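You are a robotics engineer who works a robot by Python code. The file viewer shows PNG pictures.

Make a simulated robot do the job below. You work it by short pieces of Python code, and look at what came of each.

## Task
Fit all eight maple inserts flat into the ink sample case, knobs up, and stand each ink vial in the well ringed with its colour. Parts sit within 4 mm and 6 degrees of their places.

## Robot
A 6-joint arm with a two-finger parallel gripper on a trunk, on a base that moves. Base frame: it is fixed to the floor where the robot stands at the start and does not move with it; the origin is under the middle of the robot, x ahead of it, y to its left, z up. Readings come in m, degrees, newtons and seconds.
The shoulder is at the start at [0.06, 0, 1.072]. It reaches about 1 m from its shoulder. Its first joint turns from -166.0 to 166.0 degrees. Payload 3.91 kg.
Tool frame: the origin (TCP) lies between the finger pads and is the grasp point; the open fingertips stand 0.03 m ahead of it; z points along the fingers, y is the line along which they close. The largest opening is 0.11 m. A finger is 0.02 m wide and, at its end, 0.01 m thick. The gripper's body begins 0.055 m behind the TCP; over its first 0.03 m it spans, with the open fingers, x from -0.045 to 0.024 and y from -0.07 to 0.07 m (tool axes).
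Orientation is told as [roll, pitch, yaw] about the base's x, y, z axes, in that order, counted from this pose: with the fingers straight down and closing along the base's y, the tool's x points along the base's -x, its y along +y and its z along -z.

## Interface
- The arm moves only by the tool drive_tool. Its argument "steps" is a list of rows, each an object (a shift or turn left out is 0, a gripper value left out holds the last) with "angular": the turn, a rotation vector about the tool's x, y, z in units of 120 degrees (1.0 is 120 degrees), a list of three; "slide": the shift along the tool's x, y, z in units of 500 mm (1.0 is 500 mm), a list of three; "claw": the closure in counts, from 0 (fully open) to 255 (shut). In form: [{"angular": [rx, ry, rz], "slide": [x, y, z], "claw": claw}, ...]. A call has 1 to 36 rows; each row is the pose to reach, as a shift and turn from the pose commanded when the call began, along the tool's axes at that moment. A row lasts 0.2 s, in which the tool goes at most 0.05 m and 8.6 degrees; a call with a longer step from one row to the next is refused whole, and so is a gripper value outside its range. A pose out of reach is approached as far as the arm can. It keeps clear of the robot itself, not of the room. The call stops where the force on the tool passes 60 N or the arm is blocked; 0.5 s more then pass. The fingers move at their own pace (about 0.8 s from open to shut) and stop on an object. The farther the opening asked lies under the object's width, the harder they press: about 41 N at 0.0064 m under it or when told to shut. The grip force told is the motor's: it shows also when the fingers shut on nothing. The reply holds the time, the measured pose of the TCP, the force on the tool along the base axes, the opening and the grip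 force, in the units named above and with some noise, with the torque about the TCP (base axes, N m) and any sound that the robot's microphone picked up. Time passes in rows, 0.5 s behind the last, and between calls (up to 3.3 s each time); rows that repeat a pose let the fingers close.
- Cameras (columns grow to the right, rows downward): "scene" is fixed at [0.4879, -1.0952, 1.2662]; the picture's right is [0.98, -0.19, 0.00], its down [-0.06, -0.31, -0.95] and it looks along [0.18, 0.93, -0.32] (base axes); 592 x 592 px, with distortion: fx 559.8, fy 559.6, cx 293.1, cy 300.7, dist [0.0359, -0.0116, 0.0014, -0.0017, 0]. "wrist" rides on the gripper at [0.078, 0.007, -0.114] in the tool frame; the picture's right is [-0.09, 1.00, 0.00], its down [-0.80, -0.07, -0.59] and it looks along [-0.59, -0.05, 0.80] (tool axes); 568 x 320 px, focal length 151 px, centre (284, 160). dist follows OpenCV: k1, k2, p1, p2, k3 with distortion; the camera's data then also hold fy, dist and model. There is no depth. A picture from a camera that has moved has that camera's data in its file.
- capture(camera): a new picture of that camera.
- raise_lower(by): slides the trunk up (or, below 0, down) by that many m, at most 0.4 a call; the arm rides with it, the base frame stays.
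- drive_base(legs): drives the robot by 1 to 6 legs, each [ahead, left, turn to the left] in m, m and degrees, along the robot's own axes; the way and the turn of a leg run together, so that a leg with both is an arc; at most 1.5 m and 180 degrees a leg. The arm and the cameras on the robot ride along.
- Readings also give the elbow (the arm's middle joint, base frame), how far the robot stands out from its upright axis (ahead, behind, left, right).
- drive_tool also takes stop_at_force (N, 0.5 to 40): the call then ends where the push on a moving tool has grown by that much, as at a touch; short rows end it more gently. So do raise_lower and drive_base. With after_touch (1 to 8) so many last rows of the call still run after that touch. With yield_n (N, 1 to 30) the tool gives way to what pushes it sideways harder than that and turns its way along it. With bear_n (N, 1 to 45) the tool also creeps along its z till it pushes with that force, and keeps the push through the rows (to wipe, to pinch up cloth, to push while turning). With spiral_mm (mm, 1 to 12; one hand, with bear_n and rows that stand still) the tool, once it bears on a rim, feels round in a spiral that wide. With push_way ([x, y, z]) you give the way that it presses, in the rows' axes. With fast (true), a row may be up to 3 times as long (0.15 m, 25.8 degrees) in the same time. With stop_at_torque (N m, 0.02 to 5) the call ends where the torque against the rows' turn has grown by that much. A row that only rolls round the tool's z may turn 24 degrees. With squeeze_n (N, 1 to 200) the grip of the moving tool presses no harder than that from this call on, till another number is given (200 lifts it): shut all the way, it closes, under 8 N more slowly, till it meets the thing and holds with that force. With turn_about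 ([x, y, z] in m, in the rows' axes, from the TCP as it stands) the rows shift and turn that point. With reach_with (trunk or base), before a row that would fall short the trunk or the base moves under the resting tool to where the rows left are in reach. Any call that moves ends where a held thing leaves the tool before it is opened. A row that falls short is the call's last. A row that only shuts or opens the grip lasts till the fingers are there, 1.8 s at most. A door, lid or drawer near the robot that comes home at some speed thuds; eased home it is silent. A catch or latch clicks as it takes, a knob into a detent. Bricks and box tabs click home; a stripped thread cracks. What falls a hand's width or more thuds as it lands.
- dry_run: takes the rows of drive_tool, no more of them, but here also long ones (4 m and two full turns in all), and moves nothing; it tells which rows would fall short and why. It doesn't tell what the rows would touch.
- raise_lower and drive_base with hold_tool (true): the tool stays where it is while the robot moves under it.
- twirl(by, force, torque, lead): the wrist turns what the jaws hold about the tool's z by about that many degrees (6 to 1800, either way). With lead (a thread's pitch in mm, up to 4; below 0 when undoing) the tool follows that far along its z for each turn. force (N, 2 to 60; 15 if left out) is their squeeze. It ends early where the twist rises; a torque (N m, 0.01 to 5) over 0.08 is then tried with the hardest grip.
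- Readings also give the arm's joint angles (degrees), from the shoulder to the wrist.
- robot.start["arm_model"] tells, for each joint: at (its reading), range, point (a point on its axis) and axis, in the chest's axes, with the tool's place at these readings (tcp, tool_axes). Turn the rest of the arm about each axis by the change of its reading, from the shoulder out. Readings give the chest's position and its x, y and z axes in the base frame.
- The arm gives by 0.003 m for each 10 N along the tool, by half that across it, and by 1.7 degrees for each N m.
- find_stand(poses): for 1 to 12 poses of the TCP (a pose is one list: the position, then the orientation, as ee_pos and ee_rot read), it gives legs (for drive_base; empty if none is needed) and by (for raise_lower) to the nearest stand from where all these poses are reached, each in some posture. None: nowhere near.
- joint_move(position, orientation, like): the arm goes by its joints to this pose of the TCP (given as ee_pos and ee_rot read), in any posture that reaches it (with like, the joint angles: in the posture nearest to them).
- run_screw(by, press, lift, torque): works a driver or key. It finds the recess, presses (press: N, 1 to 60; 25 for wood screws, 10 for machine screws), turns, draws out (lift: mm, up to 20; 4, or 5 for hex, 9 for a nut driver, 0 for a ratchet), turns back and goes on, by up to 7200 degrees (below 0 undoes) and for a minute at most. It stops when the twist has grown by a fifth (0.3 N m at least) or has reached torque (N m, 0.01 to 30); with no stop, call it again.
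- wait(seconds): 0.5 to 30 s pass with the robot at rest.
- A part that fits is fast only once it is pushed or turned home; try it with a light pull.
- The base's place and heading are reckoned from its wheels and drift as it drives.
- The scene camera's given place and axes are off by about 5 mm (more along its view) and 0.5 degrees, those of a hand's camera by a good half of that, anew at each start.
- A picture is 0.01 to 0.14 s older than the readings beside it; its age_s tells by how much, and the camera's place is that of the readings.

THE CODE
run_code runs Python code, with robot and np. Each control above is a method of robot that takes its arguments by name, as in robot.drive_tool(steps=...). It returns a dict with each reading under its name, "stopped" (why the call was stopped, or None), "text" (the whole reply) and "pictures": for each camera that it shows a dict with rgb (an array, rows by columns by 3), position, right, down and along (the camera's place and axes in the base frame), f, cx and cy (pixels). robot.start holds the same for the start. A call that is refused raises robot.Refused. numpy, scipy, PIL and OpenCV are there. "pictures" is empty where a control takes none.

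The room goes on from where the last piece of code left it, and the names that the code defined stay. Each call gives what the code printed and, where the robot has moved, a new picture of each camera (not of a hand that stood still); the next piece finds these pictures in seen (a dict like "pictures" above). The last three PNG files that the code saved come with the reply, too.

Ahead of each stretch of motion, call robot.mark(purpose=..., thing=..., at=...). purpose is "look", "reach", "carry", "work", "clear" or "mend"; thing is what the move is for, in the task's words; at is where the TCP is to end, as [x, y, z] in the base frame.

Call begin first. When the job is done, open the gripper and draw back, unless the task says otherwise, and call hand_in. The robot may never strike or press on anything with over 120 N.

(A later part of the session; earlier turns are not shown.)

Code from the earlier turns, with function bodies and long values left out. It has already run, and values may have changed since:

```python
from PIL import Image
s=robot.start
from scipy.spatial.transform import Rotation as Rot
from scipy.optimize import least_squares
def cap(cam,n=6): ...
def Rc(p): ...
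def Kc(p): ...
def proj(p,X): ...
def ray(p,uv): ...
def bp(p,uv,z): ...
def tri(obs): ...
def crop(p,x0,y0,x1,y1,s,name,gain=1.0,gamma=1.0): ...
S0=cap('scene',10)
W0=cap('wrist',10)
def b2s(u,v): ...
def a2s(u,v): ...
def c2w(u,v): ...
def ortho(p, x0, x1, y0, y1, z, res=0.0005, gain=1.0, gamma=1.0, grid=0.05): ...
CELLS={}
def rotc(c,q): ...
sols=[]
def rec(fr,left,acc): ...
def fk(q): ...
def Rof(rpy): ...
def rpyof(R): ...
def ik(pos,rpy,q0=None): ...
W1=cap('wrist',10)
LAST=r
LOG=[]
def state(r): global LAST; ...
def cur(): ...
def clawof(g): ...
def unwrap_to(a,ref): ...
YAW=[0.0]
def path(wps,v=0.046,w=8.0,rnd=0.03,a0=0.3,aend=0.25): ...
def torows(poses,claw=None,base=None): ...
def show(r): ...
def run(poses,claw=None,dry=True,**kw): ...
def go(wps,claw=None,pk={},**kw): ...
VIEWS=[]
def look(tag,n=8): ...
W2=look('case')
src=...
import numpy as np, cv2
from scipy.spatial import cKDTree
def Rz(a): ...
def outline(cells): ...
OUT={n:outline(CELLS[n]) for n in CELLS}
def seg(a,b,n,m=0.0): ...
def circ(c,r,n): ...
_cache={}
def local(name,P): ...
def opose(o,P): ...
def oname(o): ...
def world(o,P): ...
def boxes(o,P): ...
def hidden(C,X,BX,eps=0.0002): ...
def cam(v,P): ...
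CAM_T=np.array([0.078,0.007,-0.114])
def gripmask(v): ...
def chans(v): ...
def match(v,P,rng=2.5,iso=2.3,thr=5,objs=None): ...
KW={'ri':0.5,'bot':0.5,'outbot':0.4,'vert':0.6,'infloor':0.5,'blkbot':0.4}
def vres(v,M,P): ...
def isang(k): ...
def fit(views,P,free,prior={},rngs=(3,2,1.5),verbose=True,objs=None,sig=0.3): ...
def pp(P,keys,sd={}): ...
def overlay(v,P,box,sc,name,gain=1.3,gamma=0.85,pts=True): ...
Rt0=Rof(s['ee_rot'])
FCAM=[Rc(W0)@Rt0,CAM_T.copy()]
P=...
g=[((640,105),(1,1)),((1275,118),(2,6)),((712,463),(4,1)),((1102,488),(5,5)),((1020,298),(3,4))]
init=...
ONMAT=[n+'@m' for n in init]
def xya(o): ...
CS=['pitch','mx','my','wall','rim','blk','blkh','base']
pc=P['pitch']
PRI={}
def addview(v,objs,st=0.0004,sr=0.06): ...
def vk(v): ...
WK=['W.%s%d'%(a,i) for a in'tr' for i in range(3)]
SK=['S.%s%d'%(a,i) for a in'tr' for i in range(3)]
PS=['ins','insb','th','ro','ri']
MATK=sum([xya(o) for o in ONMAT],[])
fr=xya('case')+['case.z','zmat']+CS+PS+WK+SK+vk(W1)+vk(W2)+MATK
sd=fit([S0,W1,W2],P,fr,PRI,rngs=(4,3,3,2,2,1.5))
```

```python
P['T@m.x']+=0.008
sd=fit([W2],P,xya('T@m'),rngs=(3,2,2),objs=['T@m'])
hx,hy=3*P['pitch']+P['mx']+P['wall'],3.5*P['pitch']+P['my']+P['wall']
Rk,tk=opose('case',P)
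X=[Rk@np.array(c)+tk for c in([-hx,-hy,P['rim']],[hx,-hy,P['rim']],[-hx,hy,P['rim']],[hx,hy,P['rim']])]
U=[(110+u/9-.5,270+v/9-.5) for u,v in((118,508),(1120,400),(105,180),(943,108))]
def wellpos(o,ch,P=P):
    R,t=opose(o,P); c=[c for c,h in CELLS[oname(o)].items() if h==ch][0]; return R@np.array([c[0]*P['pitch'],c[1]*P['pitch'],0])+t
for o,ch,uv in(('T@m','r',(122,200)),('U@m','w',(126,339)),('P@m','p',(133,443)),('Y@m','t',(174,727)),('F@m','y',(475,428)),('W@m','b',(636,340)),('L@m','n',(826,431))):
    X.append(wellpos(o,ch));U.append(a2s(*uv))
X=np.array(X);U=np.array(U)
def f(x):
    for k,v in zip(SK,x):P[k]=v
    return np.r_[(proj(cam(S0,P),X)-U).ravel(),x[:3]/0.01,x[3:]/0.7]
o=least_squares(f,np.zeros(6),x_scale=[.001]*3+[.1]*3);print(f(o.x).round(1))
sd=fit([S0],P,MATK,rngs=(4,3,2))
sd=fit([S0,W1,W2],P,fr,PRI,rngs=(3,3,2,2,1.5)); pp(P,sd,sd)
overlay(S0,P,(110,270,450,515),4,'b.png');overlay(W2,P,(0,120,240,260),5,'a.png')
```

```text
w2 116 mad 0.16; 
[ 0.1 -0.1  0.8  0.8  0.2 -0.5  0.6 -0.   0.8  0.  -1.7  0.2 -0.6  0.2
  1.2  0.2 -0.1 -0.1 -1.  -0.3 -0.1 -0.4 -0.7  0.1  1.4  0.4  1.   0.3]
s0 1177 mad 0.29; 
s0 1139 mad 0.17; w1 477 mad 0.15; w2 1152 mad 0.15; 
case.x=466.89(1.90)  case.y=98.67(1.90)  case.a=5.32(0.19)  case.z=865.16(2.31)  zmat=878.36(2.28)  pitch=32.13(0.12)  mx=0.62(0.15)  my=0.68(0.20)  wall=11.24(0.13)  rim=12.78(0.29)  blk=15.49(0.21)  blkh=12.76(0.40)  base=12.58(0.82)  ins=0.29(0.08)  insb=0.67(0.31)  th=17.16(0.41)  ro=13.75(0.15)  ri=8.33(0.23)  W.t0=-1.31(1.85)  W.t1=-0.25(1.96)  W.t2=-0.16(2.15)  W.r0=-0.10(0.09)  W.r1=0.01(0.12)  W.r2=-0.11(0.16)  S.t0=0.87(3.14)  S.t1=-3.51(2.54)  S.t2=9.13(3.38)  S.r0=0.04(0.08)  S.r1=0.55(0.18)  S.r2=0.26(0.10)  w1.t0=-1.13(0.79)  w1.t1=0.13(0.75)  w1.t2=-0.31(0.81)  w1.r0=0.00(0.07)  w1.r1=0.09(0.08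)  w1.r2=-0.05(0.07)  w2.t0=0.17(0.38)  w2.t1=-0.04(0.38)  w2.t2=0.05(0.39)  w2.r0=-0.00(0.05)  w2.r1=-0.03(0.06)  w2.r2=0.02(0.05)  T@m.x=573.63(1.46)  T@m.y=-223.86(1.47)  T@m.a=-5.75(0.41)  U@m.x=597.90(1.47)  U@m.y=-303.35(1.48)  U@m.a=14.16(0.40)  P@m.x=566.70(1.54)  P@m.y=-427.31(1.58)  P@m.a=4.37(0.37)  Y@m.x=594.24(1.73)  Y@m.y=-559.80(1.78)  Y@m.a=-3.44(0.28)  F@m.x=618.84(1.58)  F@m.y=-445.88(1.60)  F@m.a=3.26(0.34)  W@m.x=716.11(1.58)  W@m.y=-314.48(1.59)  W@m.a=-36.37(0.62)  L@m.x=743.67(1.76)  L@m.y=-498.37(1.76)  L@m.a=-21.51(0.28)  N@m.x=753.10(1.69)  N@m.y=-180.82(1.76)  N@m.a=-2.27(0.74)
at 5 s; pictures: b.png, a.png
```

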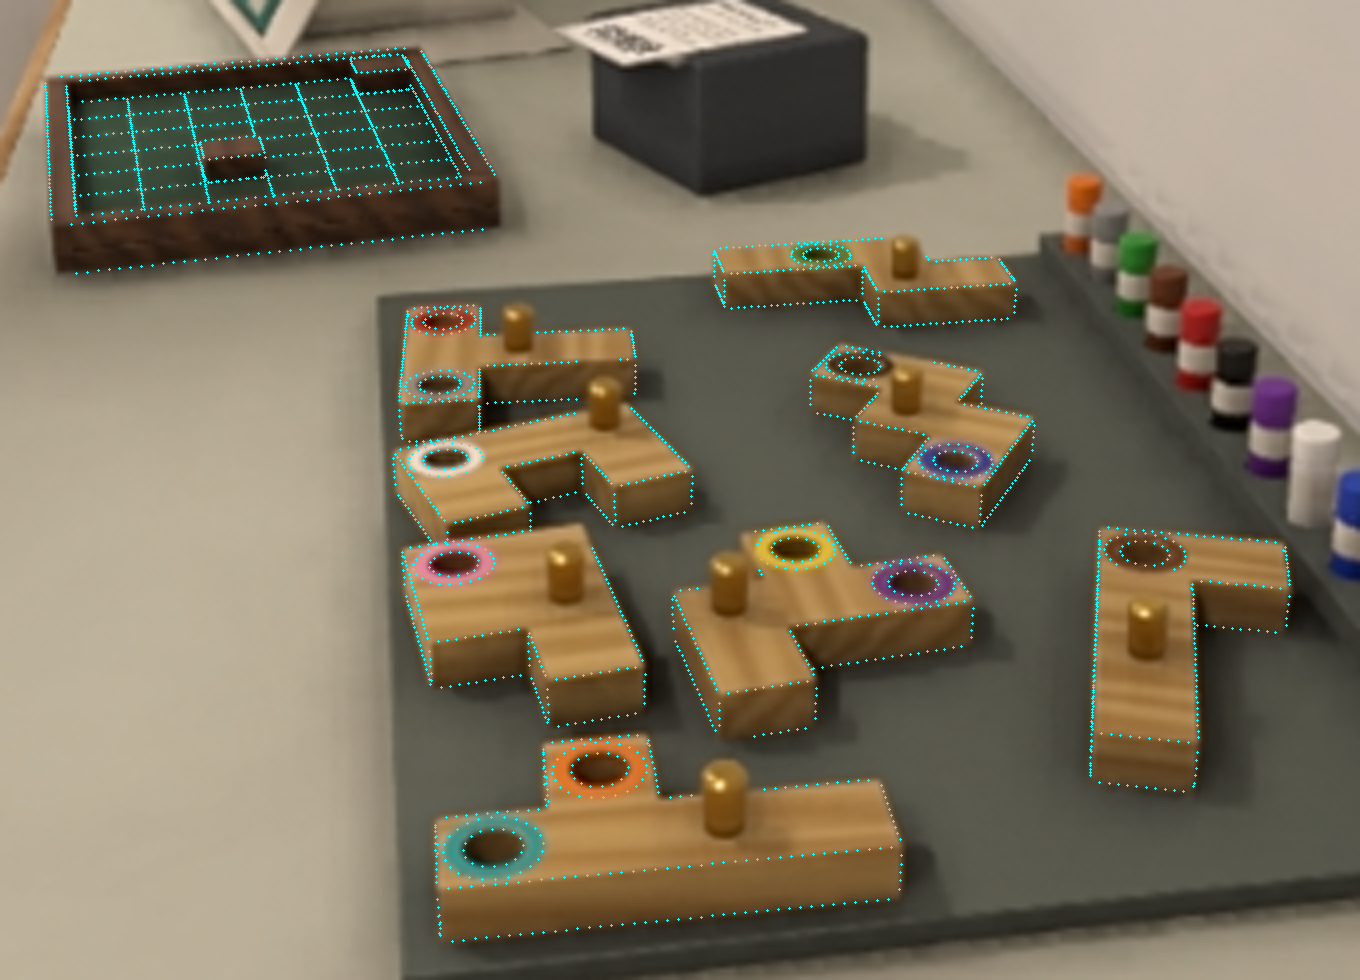

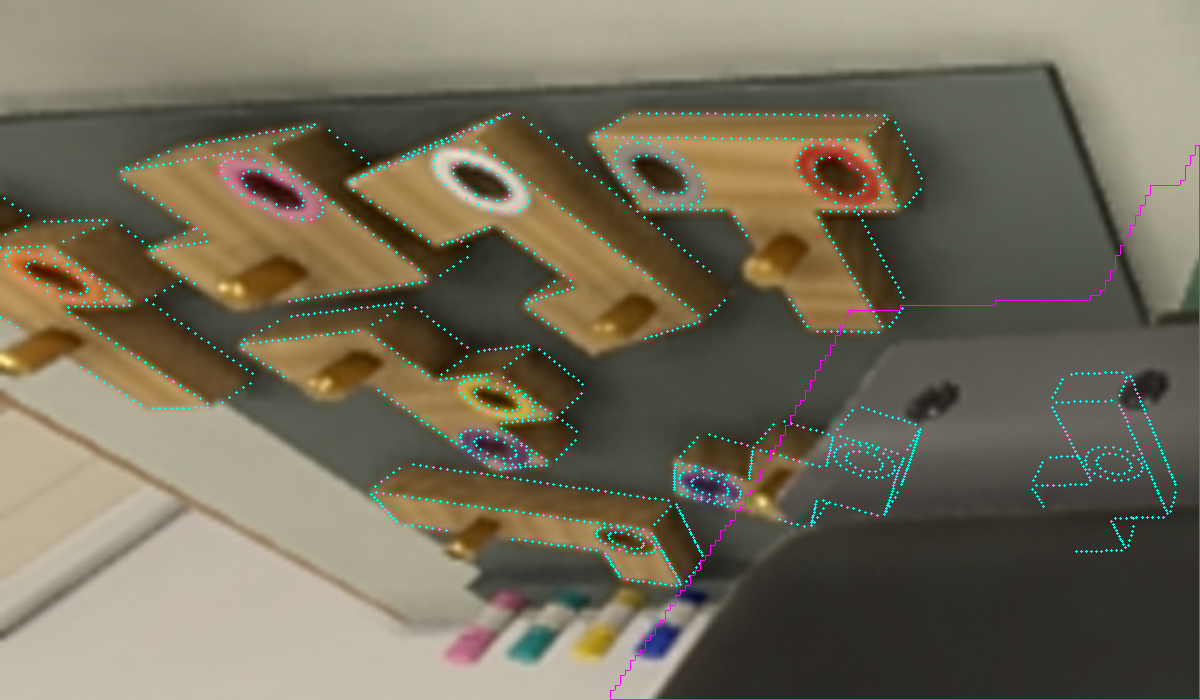

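```python
robot.mark(purpose='reach',thing='maple insert N (green well)',at=[0.753,-0.181,0.912])
go([([0.753,-0.181,0.945],[0,0,0])],claw=clawof(0.034))
V=look('n0'); addview(V,ONMAT+['case'])
sd=fit([V],P,vk(V),{k:(0,0.002 if '.t' in k else 0.3) for k in vk(V)},rngs=(4,3,2))
pp(P,sd,sd)
BV=[S0,W1,W2,V]; fr=fr+vk(V)
sd=fit(BV,P,fr,PRI,rngs=(3,2,1.5)); pp(P,sd,sd)
overlay(V,P,(0,0,400,200),4,'a.png'); crop(V,220,70,360,190,9,'b.png',1.3,0.9)
for v in VIEWS:
    R=Rof(v['ee'][1]); print(v['tag'],(R.T@(v['position']-v['ee'][0])).round(4),rpyof(Rc(v).T@FCAM[0]).round(2),v['ee'][1])
```

```text
{'t': 7.8, 'stopped': None, 'ee_pos': [0.7526, -0.1813, 0.9457], 'ee_rot': [0.1, 0.2, -0.1], 'contact_force': [-0.2, -0.6, -0.8], 'torque': [-0.02, -0.02, 0.0], 'finger_gap': 0.0345, 'grip_force': 0.1, 'joint angles': [-18.0, 65.3, 0.0, 40.1, 0.2, 74.5, 17.9]}
    ["joints allow a turn about the tool's z of: [150.0, -190.0]"]
n0 603 mad 0.28; 
n0.t0=-0.86(0.27)  n0.t1=-2.39(0.17)  n0.t2=-2.29(0.19)  n0.r0=0.00(0.04)  n0.r1=-0.13(0.07)  n0.r2=-0.02(0.03)
s0 1163 mad 0.20; w1 476 mad 0.14; w2 1164 mad 0.16; n0 599 mad 0.21; 
case.x=466.49(1.61)  case.y=98.48(1.58)  case.a=5.45(0.11)  case.z=865.82(2.25)  zmat=879.28(2.23)  pitch=32.11(0.08)  mx=0.60(0.15)  my=0.65(0.20)  wall=11.23(0.13)  rim=12.78(0.28)  blk=15.51(0.21)  blkh=12.91(0.39)  base=12.27(0.80)  ins=0.37(0.05)  insb=0.63(0.24)  th=17.09(0.37)  ro=13.80(0.07)  ri=8.23(0.14)  W.t0=-1.62(1.52)  W.t1=-0.35(1.80)  W.t2=-0.31(2.00)  W.r0=-0.06(0.08)  W.r1=0.09(0.08)  W.r2=-0.21(0.10)  S.t0=2.25(2.34)  S.t1=-3.56(2.34)  S.t2=10.94(2.32)  S.r0=0.11(0.05)  S.r1=0.44(0.12)  S.r2=0.11(0.06)  w1.t0=-0.92(0.74)  w1.t1=-0.12(0.71)  w1.t2=-0.07(0.75)  w1.r0=-0.02(0.07)  w1.r1=0.06(0.08)  w1.r2=-0.05(0.07)  w2.t0=0.22(0.36)  w2.t1=0.02(0.36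)  w2.t2=0.52(0.33)  w2.r0=-0.02(0.05)  w2.r1=-0.06(0.05)  w2.r2=0.03(0.05)  T@m.x=573.80(1.46)  T@m.y=-223.30(1.46)  T@m.a=-5.55(0.37)  U@m.x=598.23(1.46)  U@m.y=-302.61(1.47)  U@m.a=14.41(0.37)  P@m.x=567.43(1.48)  P@m.y=-426.73(1.50)  P@m.a=4.50(0.32)  Y@m.x=595.22(1.55)  Y@m.y=-558.91(1.55)  Y@m.a=-3.13(0.22)  F@m.x=619.45(1.48)  F@m.y=-444.96(1.48)  F@m.a=3.40(0.21)  W@m.x=716.60(1.46)  W@m.y=-312.57(1.45)  W@m.a=-36.33(0.18)  L@m.x=744.39(1.51)  L@m.y=-496.75(1.52)  L@m.a=-21.31(0.19)  N@m.x=753.27(1.51)  N@m.y=-178.13(1.51)  N@m.a=-1.99(0.21)  n0.t0=-0.09(0.38)  n0.t1=-0.03(0.38)  n0.t2=-0.51(0.33)  n0.r0=0.03(0.05)  n0.r1=0.04(0.05)  n0.r2=-0.01(0.05)
w1 [ 0.0795  0.0064 -0.1143] [-0.17  0.03 -0.02] [-0.2  0.  -0.1]
w2 [ 0.0798  0.0065 -0.1118] [ 0.08  0.2  -0.1 ] [ 0.1  0.1 -0.1]
n0 [ 0.0785  0.006  -0.1152] [ 0.13  0.24 -0.05] [ 0.1  0.2 -0.1]
at 8 s; pictures: scene, wrist, a.png, b.png
```

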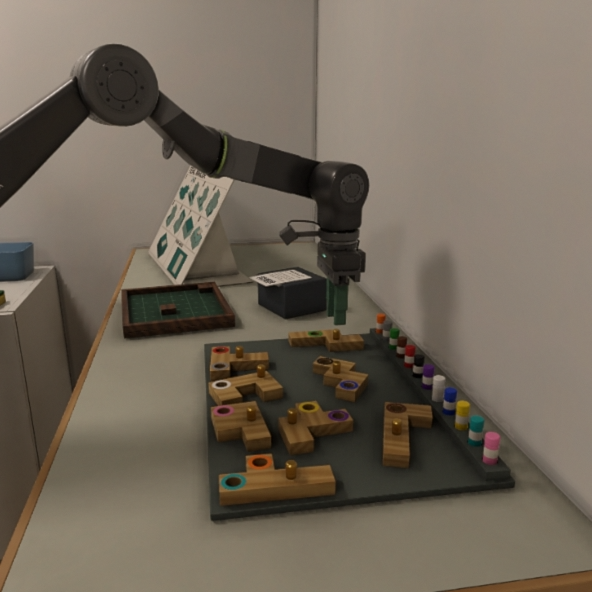

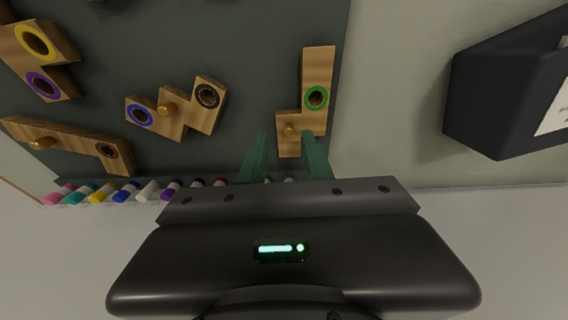

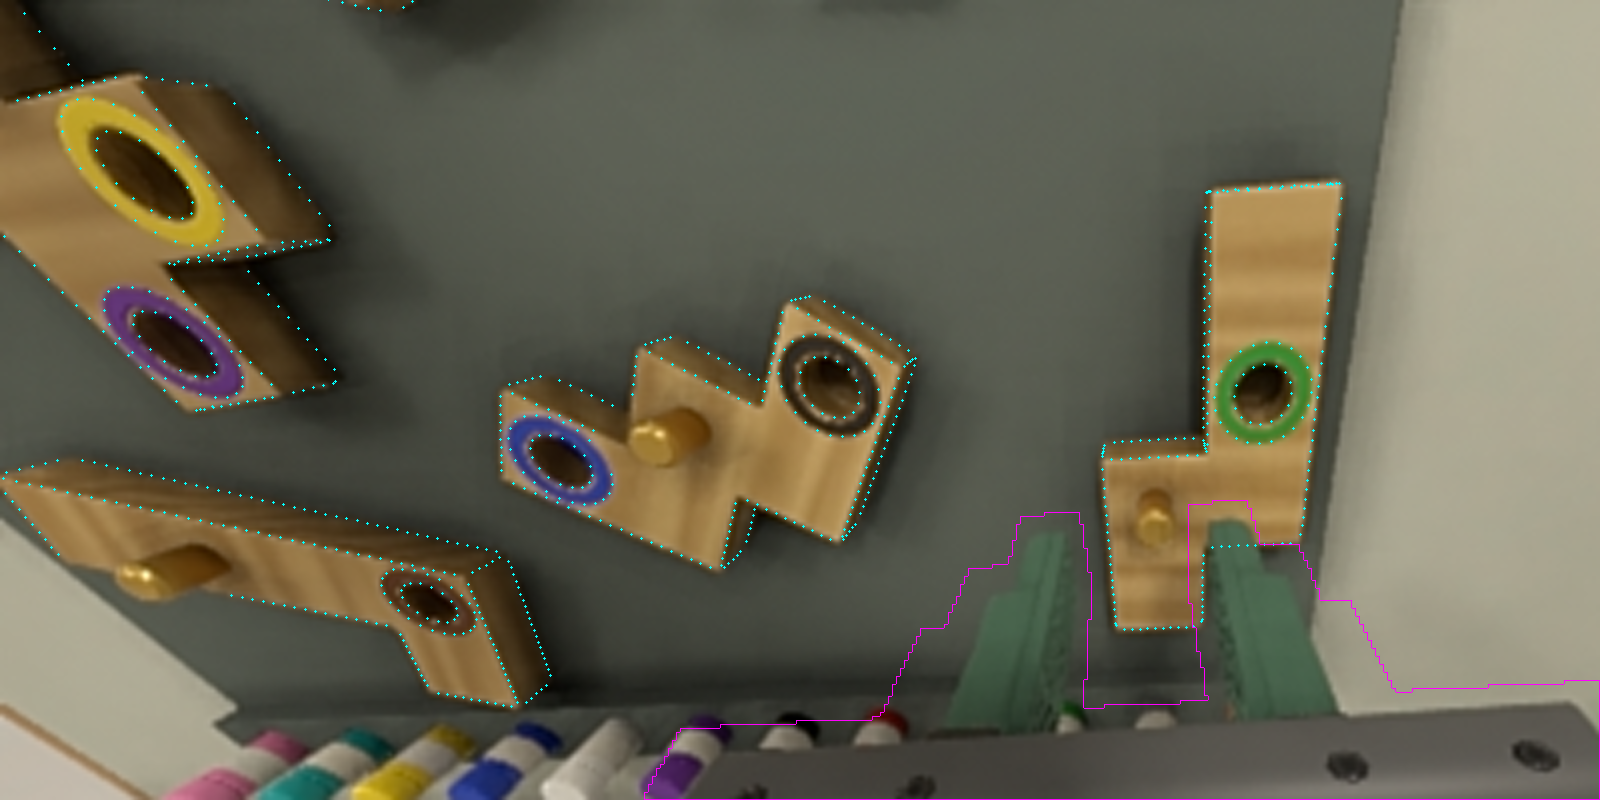

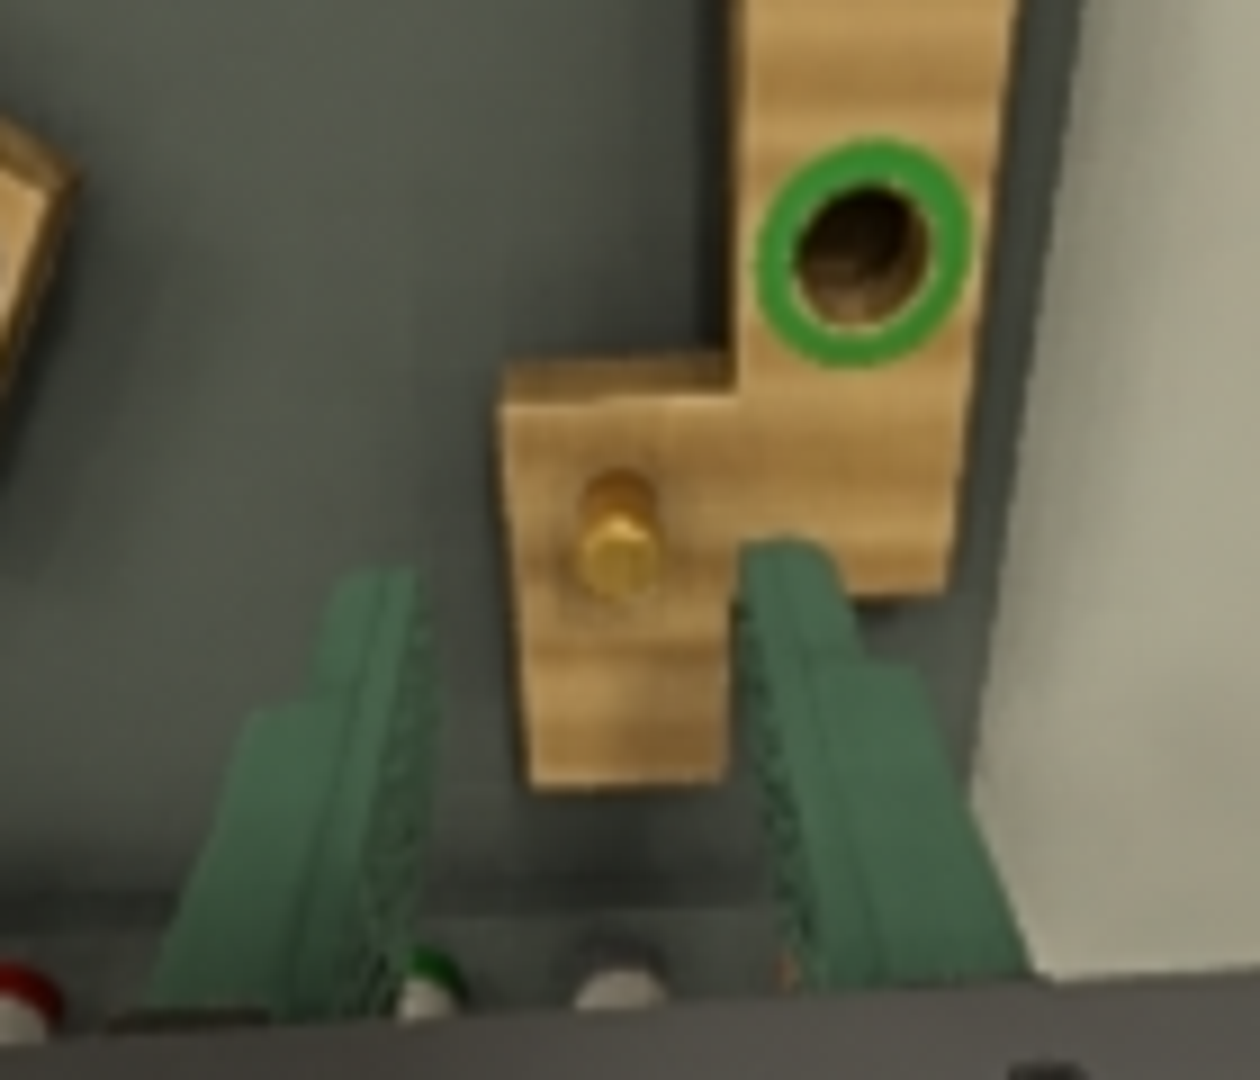

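```python
P2=dict(P);PR2=dict(PRI)
for v in BV[1:]:
    for i in range(3): PR2[v['tag']+'.t%d'%i]=(0,0.002)
sd=fit(BV,P2,fr,PR2,rngs=(2,1.5)); pp(P2,['pitch','zmat','case.z']+WK+vk(W1)+vk(W2)+vk(V),sd)
for v in BV[1:]:
    R=Rof(v['ee'][1]); print(v['tag'],((v['ee'][0]+R@[0.079,0.0063,-0.114]-v['position'])*1000).round(1))
print([ (l['chest position'],l['trunk travel left (down, up)'],l['robot x, y, heading']) for l in LOG])
for l in LOG:
    p,R=fk(l['joint angles']); A=np.array(l['chest axes']).T; print(l['ee_pos'],(A@p+l['chest position']).round(4))
# knob top and fingertips
c=cam(S0,P2)
for n,uv in (('Y',(481,714)),('L',(1009,507)),('P',(282,438))):
    u=(195+uv[0]/5-.5,320+uv[1]/5-.5); B=opose(n+'@m',P2)[1]; d=ray(c,u)[0]; t=np.hypot(*(B-c['position'])[:2])/np.hypot(*d[:2]); print(n,c['position']+t*d-B)
c=cam(V,P2); print(proj(c,[opose('N@m',P2)[1]+[0,0,h] for h in(0,0.02,0.022)]),(220+620/9-.5,70+560/9-.5))
for sg in(-1,1):
    Y=(np.array([[0.01,sg*0.01725,0.03],[0.01,sg*0.02725,0.03],[-0.01,sg*0.01725,0.03]])-[0.079,0.0063,-0.114])@FCAM[0].T; print(((Y[:,:2]/Y[:,2:]*151.1+[284,160]-[220,70]+.5)*9).round())
```

```text
s0 1165 mad 0.19; w1 473 mad 0.14; w2 1162 mad 0.17; n0 605 mad 0.20; 
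pitch=32.16(0.12)  zmat=878.94(2.37)  case.z=865.84(2.40)  W.t0=-1.31(1.88)  W.t1=-0.32(2.00)  W.t2=-0.35(2.18)  W.r0=-0.07(0.08)  W.r1=0.04(0.11)  W.r2=-0.15(0.15)  w1.t0=-1.24(1.48)  w1.t1=0.27(1.43)  w1.t2=0.30(1.39)  w1.r0=0.01(0.07)  w1.r1=0.02(0.09)  w1.r2=-0.04(0.07)  w2.t0=0.71(1.19)  w2.t1=0.23(1.19)  w2.t2=0.85(1.17)  w2.r0=-0.00(0.05)  w2.r1=-0.03(0.05)  w2.r2=0.02(0.05)  n0.t0=0.27(1.40)  n0.t1=-1.06(1.39)  n0.t2=-1.12(1.21)  n0.r0=-0.00(0.05)  n0.r1=0.02(0.06)  n0.r2=-0.00(0.05)
w1 [ 0.5 -0.1 -0.3]
w2 [ 0.8 -0.2  2.1]
n0 [-0.5  0.3 -1.2]
[([0.0017, -0.3365, 1.072], [-0.487, 0.053], [-0.0003, -0.3389, -0.1]), ([0.0033, -0.3361, 1.0703], [-0.487, 0.053], [-0.0003, -0.3389, -0.1])]
[0.4896, 0.0287, 0.9909] [0.4894 0.0271 0.991 ]
[0.7526, -0.1813, 0.9457] [ 0.7527 -0.183   0.9452]
Y [ 3.45377962e-04 -6.79826738e-05  1.81264975e-02]
L [-0.00024992  0.00010735  0.01689991]
P [ 4.19100526e-04 -4.83317243e-05  1.75130356e-02]
[[288.15318367 125.99271579]
 [288.55048215 133.01339785]
 [288.59422951 133.78645975]] (288.3888888888889, 131.72222222222223)
[[430. 566.]
 [345. 573.]
 [455. 712.]]
[[728. 542.]
 [816. 535.]
 [732. 691.]]
at 8 s; pictures: none, as the robot has not moved
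```

```python
CAM_T=np.array([0.079,0.0063,-0.114]); FCAM[1]=CAM_T.copy()
def blend(v):
    if 'pos0' not in v:
        v['pos0']=v['position'].copy(); v['position']=0.5*v['pos0']+0.5*(v['ee'][0]+Rof(v['ee'][1])@CAM_T)
_add=addview
def addview(v,objs,st=0.0007,sr=0.06): blend(v); _add(v,objs,st,sr)
for v in BV[1:]: addview(v,v['objs'],0.0012 if v is W1 else 0.0007)
PRI['W.t0']=(0,0.0006);PRI['W.t1']=(0,0.001)
sd=fit(BV,P,fr,PRI,rngs=(2,1.5)); pp(P,['pitch','zmat','case.z']+xya('case')+xya('N@m')+WK+vk(W1)+vk(W2)+vk(V),sd)
def tool(v,P=P):
    """tool pose that goes with the fitted pose of view v"""
    tg=v['tag']; R=Rc(v).T@FCAM[0]
    R=Rot.from_rotvec(np.radians([P[tg+'.r%d'%i] for i in range(3)])).as_matrix()@R
    return R,v['position']+np.array([P[tg+'.t%d'%i] for i in range(3)])-R@CAM_T
Rt,tt=tool(V); print(tt,rpyof(Rt))
S2=cap('scene',6); c=cam(S0,P)
a=cv2.resize(np.clip(S2['rgb'][280:360,300:380]*1.6,0,255).astype(np.uint8),None,fx=12,fy=12,interpolation=cv2.INTER_CUBIC)
for y in(-0.027,-0.017,0.017,0.027):
    for x in(-.01,.01):
        u=(proj(c,tt+Rt@[x,y,0.03])[0]-[300,280]+.5)*12; cv2.circle(a,(int(u[0]),int(u[1])),3,(255,0,255),-1)
Image.fromarray(a).save('a.png')
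```

```text
s0 1165 mad 0.19; w1 483 mad 0.14; w2 1161 mad 0.17; n0 607 mad 0.22; 
pitch=32.06(0.08)  zmat=880.06(1.80)  case.z=866.99(1.83)  case.x=467.09(1.41)  case.y=100.02(0.84)  case.a=5.42(0.13)  N@m.x=753.22(1.28)  N@m.y=-176.87(0.88)  N@m.a=-1.98(0.22)  W.t0=-0.08(0.57)  W.t1=-0.04(0.92)  W.t2=-0.37(1.95)  W.r0=-0.06(0.07)  W.r1=0.07(0.08)  W.r2=-0.19(0.11)  w1.t0=-0.88(0.84)  w1.t1=-0.07(0.83)  w1.t2=0.13(0.82)  w1.r0=0.00(0.05)  w1.r1=0.01(0.06)  w1.r2=-0.02(0.05)  w2.t0=0.27(0.55)  w2.t1=0.17(0.55)  w2.t2=0.04(0.50)  w2.r0=0.00(0.05)  w2.r1=-0.03(0.05)  w2.r2=0.03(0.05)  n0.t0=-0.01(0.62)  n0.t1=-0.26(0.60)  n0.t2=-0.08(0.52)  n0.r0=-0.00(0.05)  n0.r1=0.02(0.05)  n0.r2=-0.00(0.05)
[ 0.75272204 -0.18161849  0.94614698] [ 0.12454477  0.25914517 -0.05813792]
at 8 s; pictures: a.png
```

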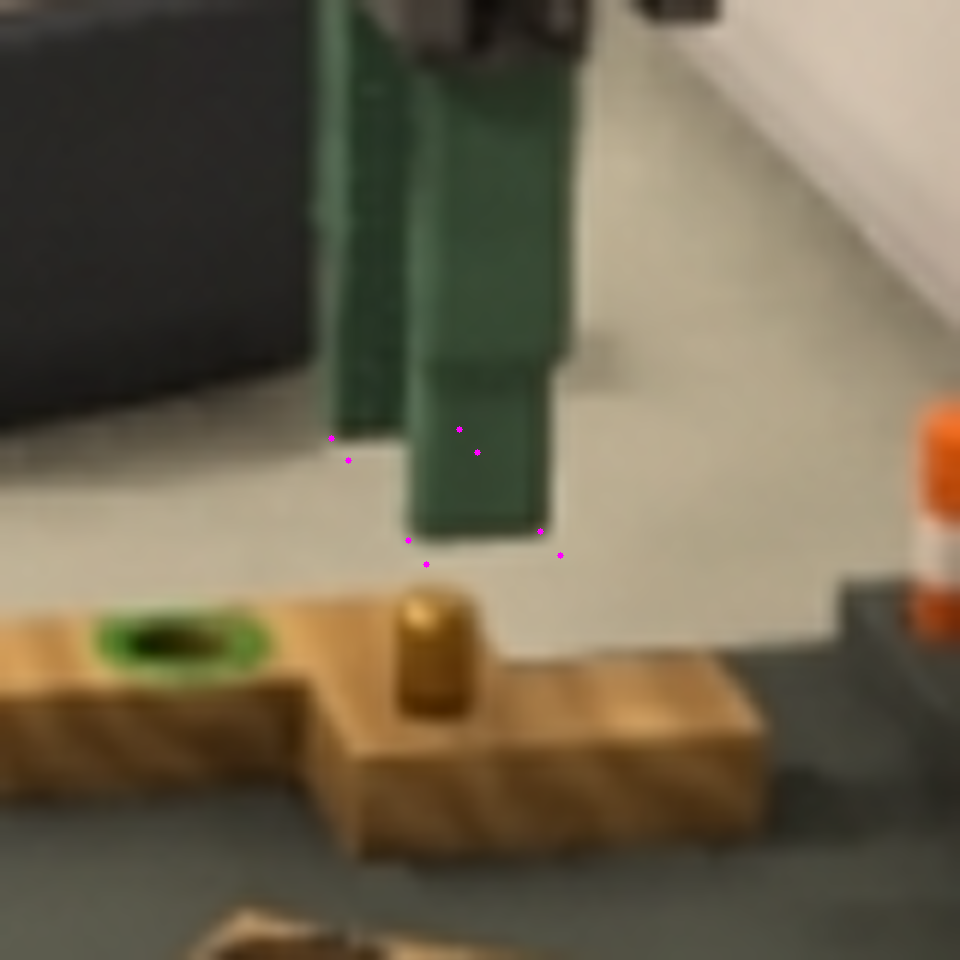

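```python
PRI['W.t2']=(0.003,0.0006);PRI['W.t1']=(-0.0005,0.0006)
sd=fit(BV,P,fr,PRI,rngs=(2,1.5)); pp(P,['pitch','zmat','case.z']+xya('case')+xya('N@m')+WK,sd)
def setcur(v):
    """take the fitted tool pose as the present one"""
    R,t=tool(v); LAST['ee_pos']=list(t); LAST['ee_rot']=list(rpyof(R))
def grasp(n,yaw,dz=0.0325):
    k=opose(n+'@m',P)[1]; p,e=cur(); tgt=k+[0,0,dz]
    ps=path([([k[0],k[1],max(p[2]-0.014,tgt[2]+0.018)],[0,0,yaw]),(tgt,[0,0,yaw])],v=0.02,rnd=0.006,a0=0.5,aend=0.3)
    robot.mark(purpose='reach',thing='maple insert %s'%n,at=list(map(float,tgt)))
    return run(ps+[ps[-1]],[None]*len(ps)+[255])
setcur(V); r=grasp('N',0)
V=look('n1'); addview(V,[o for o in ONMAT if o!='N@m']+['N@g'])
for k in 'xya': P['N@g.'+k]=P['N@m.'+k]
P['N@g.z']=P['zmat']
sd=fit([V],P,vk(V)+xya('N@g')+['N@g.z'],PRI,rngs=(3,2,1.5)); pp(P,sd,sd); print(tool(V)[1],rpyof(tool(V)[0]))
overlay(V,P,(160,0,400,200),5,'a.png')
```

```text
s0 1165 mad 0.19; w1 485 mad 0.14; w2 1166 mad 0.17; n0 605 mad 0.21; 
pitch=32.06(0.08)  zmat=877.11(0.93)  case.z=864.01(1.00)  case.x=468.71(0.87)  case.y=99.89(0.83)  case.a=5.42(0.13)  N@m.x=754.80(0.89)  N@m.y=-177.04(0.87)  N@m.a=-1.98(0.22)  W.t0=-0.08(0.57)  W.t1=-0.51(0.58)  W.t2=2.97(0.58)  W.r0=-0.06(0.07)  W.r1=0.06(0.08)  W.r2=-0.19(0.11)
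{'t': 9.7, 'stopped': None, 'ee_pos': [0.7541, -0.1758, 0.9074], 'ee_rot': [-0.2, -0.2, -0.1], 'contact_force': [0.0, -0.6, -0.2], 'torque': [-0.03, 0.01, 0.02], 'finger_gap': 0.0113, 'grip_force': 40.9, 'joint angles': [-18.5, 68.3, 0.0, 40.4, -0.2, 71.1, 18.5]}
    ["joints allow a turn about the tool's z of: [150.0, -190.0]"]
n1 443 mad 0.21; 
n1.t0=0.90(0.19)  n1.t1=-0.54(0.15)  n1.t2=1.05(0.29)  n1.r0=-0.01(0.05)  n1.r1=0.03(0.05)  n1.r2=0.04(0.03)  N@g.x=754.96(0.30)  N@g.y=-176.23(0.28)  N@g.a=-1.69(0.19)  N@g.z=876.69(0.70)
[ 0.75506788 -0.17624116  0.90862099] [-0.07798683 -0.08435023 -0.04945062]
at 10 s; pictures: scene, wrist, a.png
```

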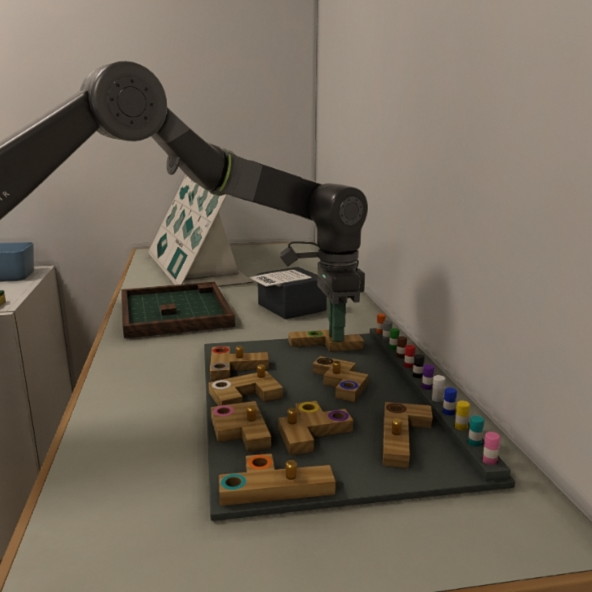

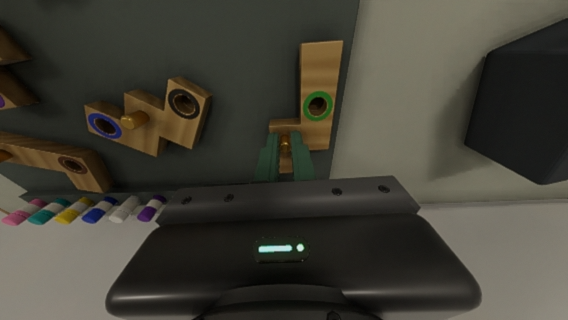

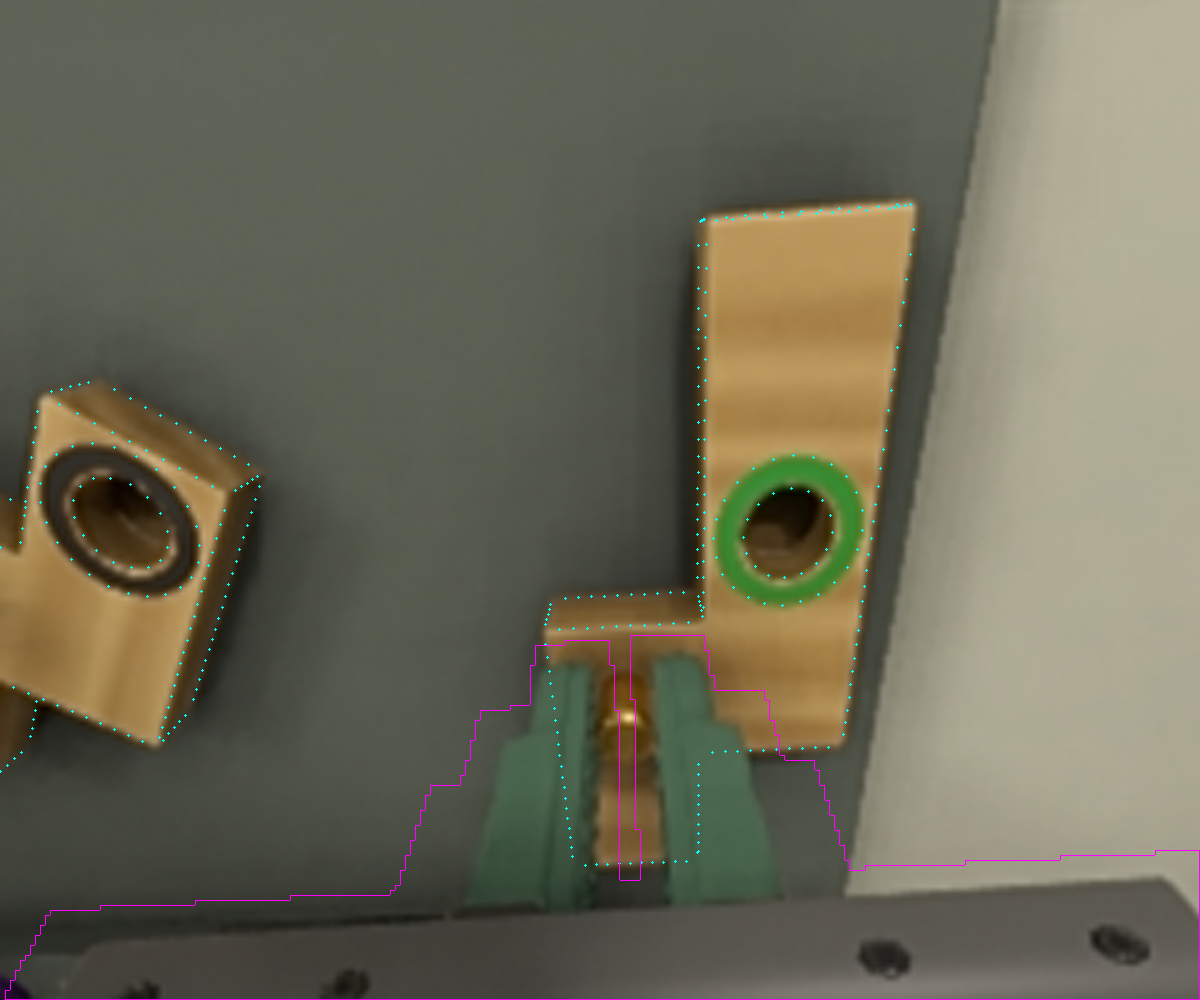

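```python
c=cam(S0,P)
def c12(u,v): return (240+u/12-.5,255+v/12-.5)
print('box foot',bp(c,[c12(222,590),c12(540,770),c12(1040,660)],0.852).round(3))
B=bp(c,[c12(540,770)],0.852)[0]; d=ray(c,c12(535,365))[0]; zt=(c['position']+d*np.hypot(*(B-c['position'])[:2])/np.hypot(*d[:2]))[2]; print(zt)
print('paper',bp(c,[c12(100,268),c12(310,380),c12(865,268)],zt).round(3))
print('poster',bp(c,[b2s(400,680),b2s(245,520)],0.852).round(3), tri([(c,b2s(668,143)),(cam(dict(W0,tag='w0'),P),c2w(765,660))]))
SOL=sols[0]; PLACED=[]; HAND={}
def target(n,P=P):
    q,i,j=SOL[n]; R,t=opose('case',P); return Rz(P['case.a']+90*q),R@np.array([(i-2.5)*P['pitch'],(j-3)*P['pitch'],P['th']])+t
def inhand(v,o):
    R,t=tool(v); Ro,to=opose(o,P); return R.T@Ro,R.T@(to-t)
def toolfor(Ro,to,h,yawref):
    R=Ro@h[0].T; e=rpyof(R); e[2]=unwrap_to(e[2],yawref); return to-R@h[1],e
def carry(n,yawref,hov=0.021,lift=0.062,off=(0,0),via=[]):
    Ro,to=target(n); tp,te=toolfor(Ro,to+np.r_[off,0],HAND[n],yawref); te[:2]=0; p,e=cur(); e=np.array([0,0,YAW[0]])
    zc=tp[2]+lift
    ps=path([([p[0],p[1],zc],e)]+via+[([tp[0],tp[1],zc],te),(tp+[0,0,hov],te)],rnd=0.022,a0=0.25,aend=0.16)
    print(len(ps),tp,te)
    robot.mark(purpose='carry',thing='maple insert %s'%n,at=list(map(float,tp)))
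    return run(ps)
def hoverfit(n,tag,name='a.png'):
    V=look(tag); o=n+'@'+tag; addview(V,['case']+PLACED+[o])
    R,t=tool(V); Ro=R@HAND[n][0]; to=R@HAND[n][1]+t
    P[o+'.x'],P[o+'.y'],P[o+'.z']=map(float,to); P[o+'.a']=float(np.degrees(np.arctan2(Ro[1,0],Ro[0,0]))); P[o+'.rx']=P[o+'.ry']=0.
    fit([V],P,vk(V),{k:(0,0.0015 if '.t' in k else 0.1) for k in vk(V)},rngs=(4,3,2),objs=['case']+PLACED,verbose=False)
    R,t=tool(V); to=R@HAND[n][1]+t; P[o+'.x'],P[o+'.y'],P[o+'.z']=map(float,to)
    pr=dict(PRI); pr[o+'.z']=(P[o+'.z'],0.0004); pr[o+'.rx']=pr[o+'.ry']=(0,0.5)
    fit([V],P,xya(o),pr,rngs=(3,2),objs=[o],verbose=False)
    sd=fit([V],P,vk(V)+xya(o)+[o+'.z',o+'.rx',o+'.ry'],pr,rngs=(2,1.5,1.5)); pp(P,sd,sd)
    h=inhand(V,o); print('in hand now',(h[1]*1000).round(2),'was',(HAND[n][1]*1000).round(2),'turn',np.degrees(Rot.from_matrix(h[0]@HAND[n][0].T).as_rotvec()).round(2))
    Ro,to=target(n); print('off target mm',((opose(o,P)[1]-to)*1000).round(2),'deg',round((P[o+'.a']-P['case.a']-90*SOL[n][0]+180)%360-180,2))
    overlay(V,P,(150,0,450,200),5,name); return V,o
HAND['N']=inhand(V,'N@g'); print(HAND['N']); setcur(V)
r=carry('N',7)
V,o=hoverfit('N','n2')
```

```text
box foot [[0.654 0.118 0.852]
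 [0.696 0.01  0.852]
 [0.797 0.049 0.852]]
0.9264660080098657
paper [[0.629 0.085 0.926]
 [0.656 0.009 0.926]
 [0.765 0.058 0.926]]
poster [[0.481 0.298 0.852]
 [0.391 0.662 0.852]] (array([0.60428478, 0.27582351, 1.08855359]), [array([-7.2, 12.2]), array([ 0.2, 13.6])])
(array([[-0.99958928, -0.02862005, -0.00147219],
       [-0.02861805,  0.99958949, -0.00136113],
       [ 0.00151054, -0.00131843, -0.99999799]]), array([1.53769328e-04, 5.67512486e-05, 3.19304697e-02]))
14 [0.51972204 0.07251157 0.91296234] [0.        0.        7.0552168]
{'t': 12.8, 'stopped': None, 'ee_pos': [0.5177, 0.0717, 0.9329], 'ee_rot': [-0.1, -0.2, 7.1], 'contact_force': [-0.1, 0.0, -0.9], 'torque': [0.01, 0.0, 0.02], 'finger_gap': 0.0113, 'grip_force': 41.3, 'joint angles': [-48.0, 54.3, 0.0, 65.9, -0.1, 59.5, 40.8]}
    ["joints allow a turn about the tool's z of: [130.0, -210.0]"]
n2 569 mad 0.15; 
n2.t0=-0.15(0.16)  n2.t1=-0.83(0.18)  n2.t2=0.05(0.09)  n2.r0=-0.01(0.04)  n2.r1=-0.01(0.05)  n2.r2=-0.00(0.03)  N@n2.x=517.45(0.20)  N@n2.y=70.51(0.22)  N@n2.a=5.58(0.26)  N@n2.z=900.79(0.36)  N@n2.rx=0.07(0.44)  N@n2.ry=0.03(0.45)
in hand now [ 0.08  0.12 31.89] was [ 0.15  0.06 31.93] turn [-0.07  0.06 -0.12]
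off target mm [-2.16 -2.   19.76] deg 0.17
at 13 s; pictures: scene, wrist, a.png
```

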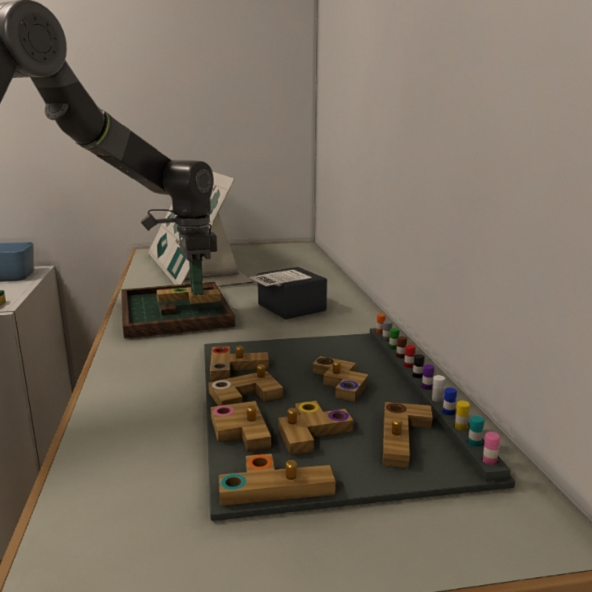

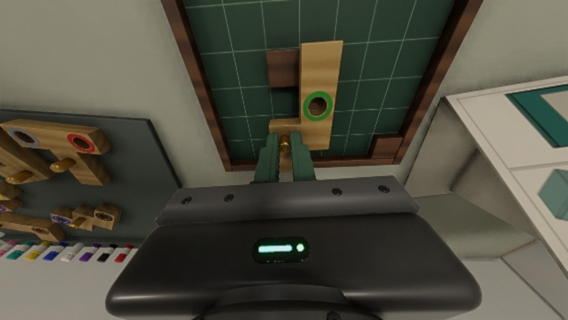

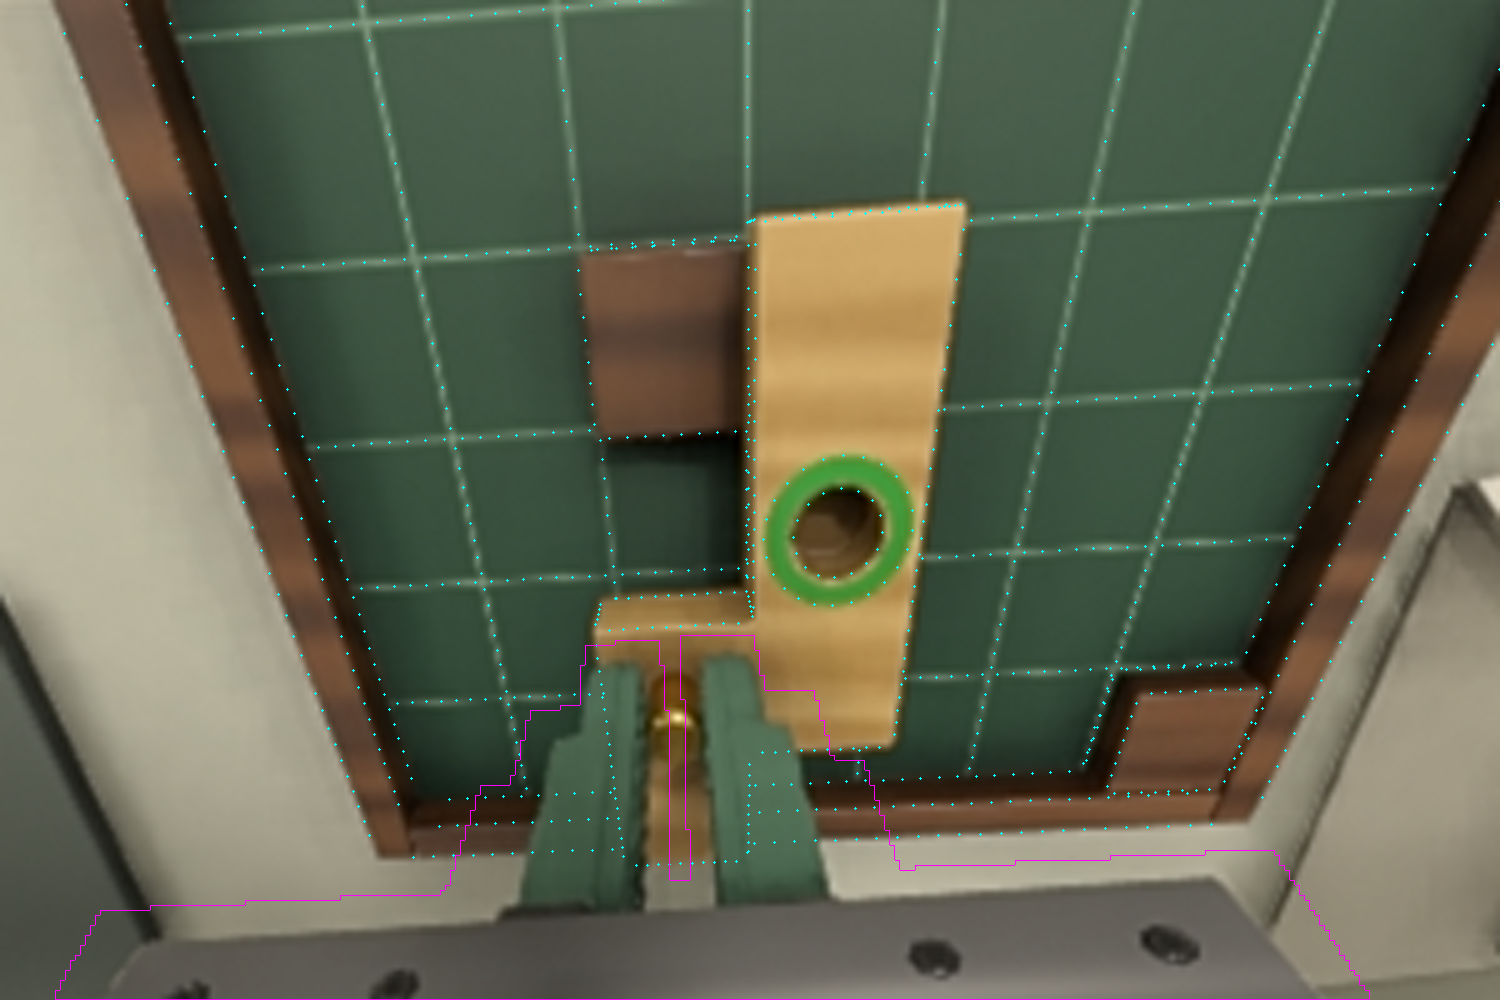

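```python
def lower(n,V,o,zs=(19.5,17.5,15.5,13,10.5,7,3.5,1,-0.7),off=(0,0),da=0,f=6,first=1.0):
    R,t=tool(V); Ro,to=opose(o,P); Rg,tg=target(n); tg=tg+np.r_[off,0]
    dA=(P['case.a']+90*SOL[n][0]+da-P[o+'.a']+180)%360-180
    e=rpyof(R); e[2]=unwrap_to(e[2],YAW[0]); e2=e+[0,0,dA]; h=(to-tg)[2]*1000
    t2=tg+Rz(dA)@(t-to)
    zz=[h-first]+[z for z in zs if z<h-first-0.7]
    ps=[(t2+[0,0,z/1000],e2) for z in zz]
    rows=torows(ps,base=(t,e))
    robot.mark(purpose='carry',thing='maple insert %s'%n,at=list(map(float,t2)))
    r=state(robot.drive_tool(steps=rows,stop_at_force=f)); YAW[0]=unwrap_to(r['ee_rot'][2],e2[2]); LOG.append({k:v for k,v in r.items() if k!='pictures'}); show(r); return r
BV+=[V]; fr+=vk(V)+xya(o)+[o+'.z']
r=lower('N',V,o)
V,o=hoverfit('N','n3')
```

```text
{'t': 15.1, 'stopped': None, 'ee_pos': [0.5226, 0.0741, 0.9131], 'ee_rot': [-0.1, -0.2, 7.1], 'contact_force': [0.7, 0.3, 0.4], 'torque': [-0.03, -0.03, 0.01], 'finger_gap': 0.0113, 'grip_force': 41.3, 'joint angles': [-48.0, 56.5, 0.0, 65.4, -0.1, 57.8, 40.8]}
    ["joints allow a turn about the tool's z of: [130.0, -210.0]"]
n3 558 mad 0.22; 
n3.t0=-1.64(0.14)  n3.t1=-0.64(0.16)  n3.t2=-0.22(0.08)  n3.r0=-0.04(0.04)  n3.r1=-0.01(0.05)  n3.r2=0.08(0.03)  N@n3.x=520.25(0.18)  N@n3.y=73.38(0.20)  N@n3.a=5.33(0.20)  N@n3.z=880.43(0.34)  N@n3.rx=0.10(0.40)  N@n3.ry=-0.24(0.39)
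in hand now [ 0.18  0.05 31.86] was [ 0.15  0.06 31.93] turn [ 0.   -0.22  0.11]
off target mm [ 0.63  0.87 -0.6 ] deg -0.09
at 15 s; pictures: scene, wrist, a.png
```

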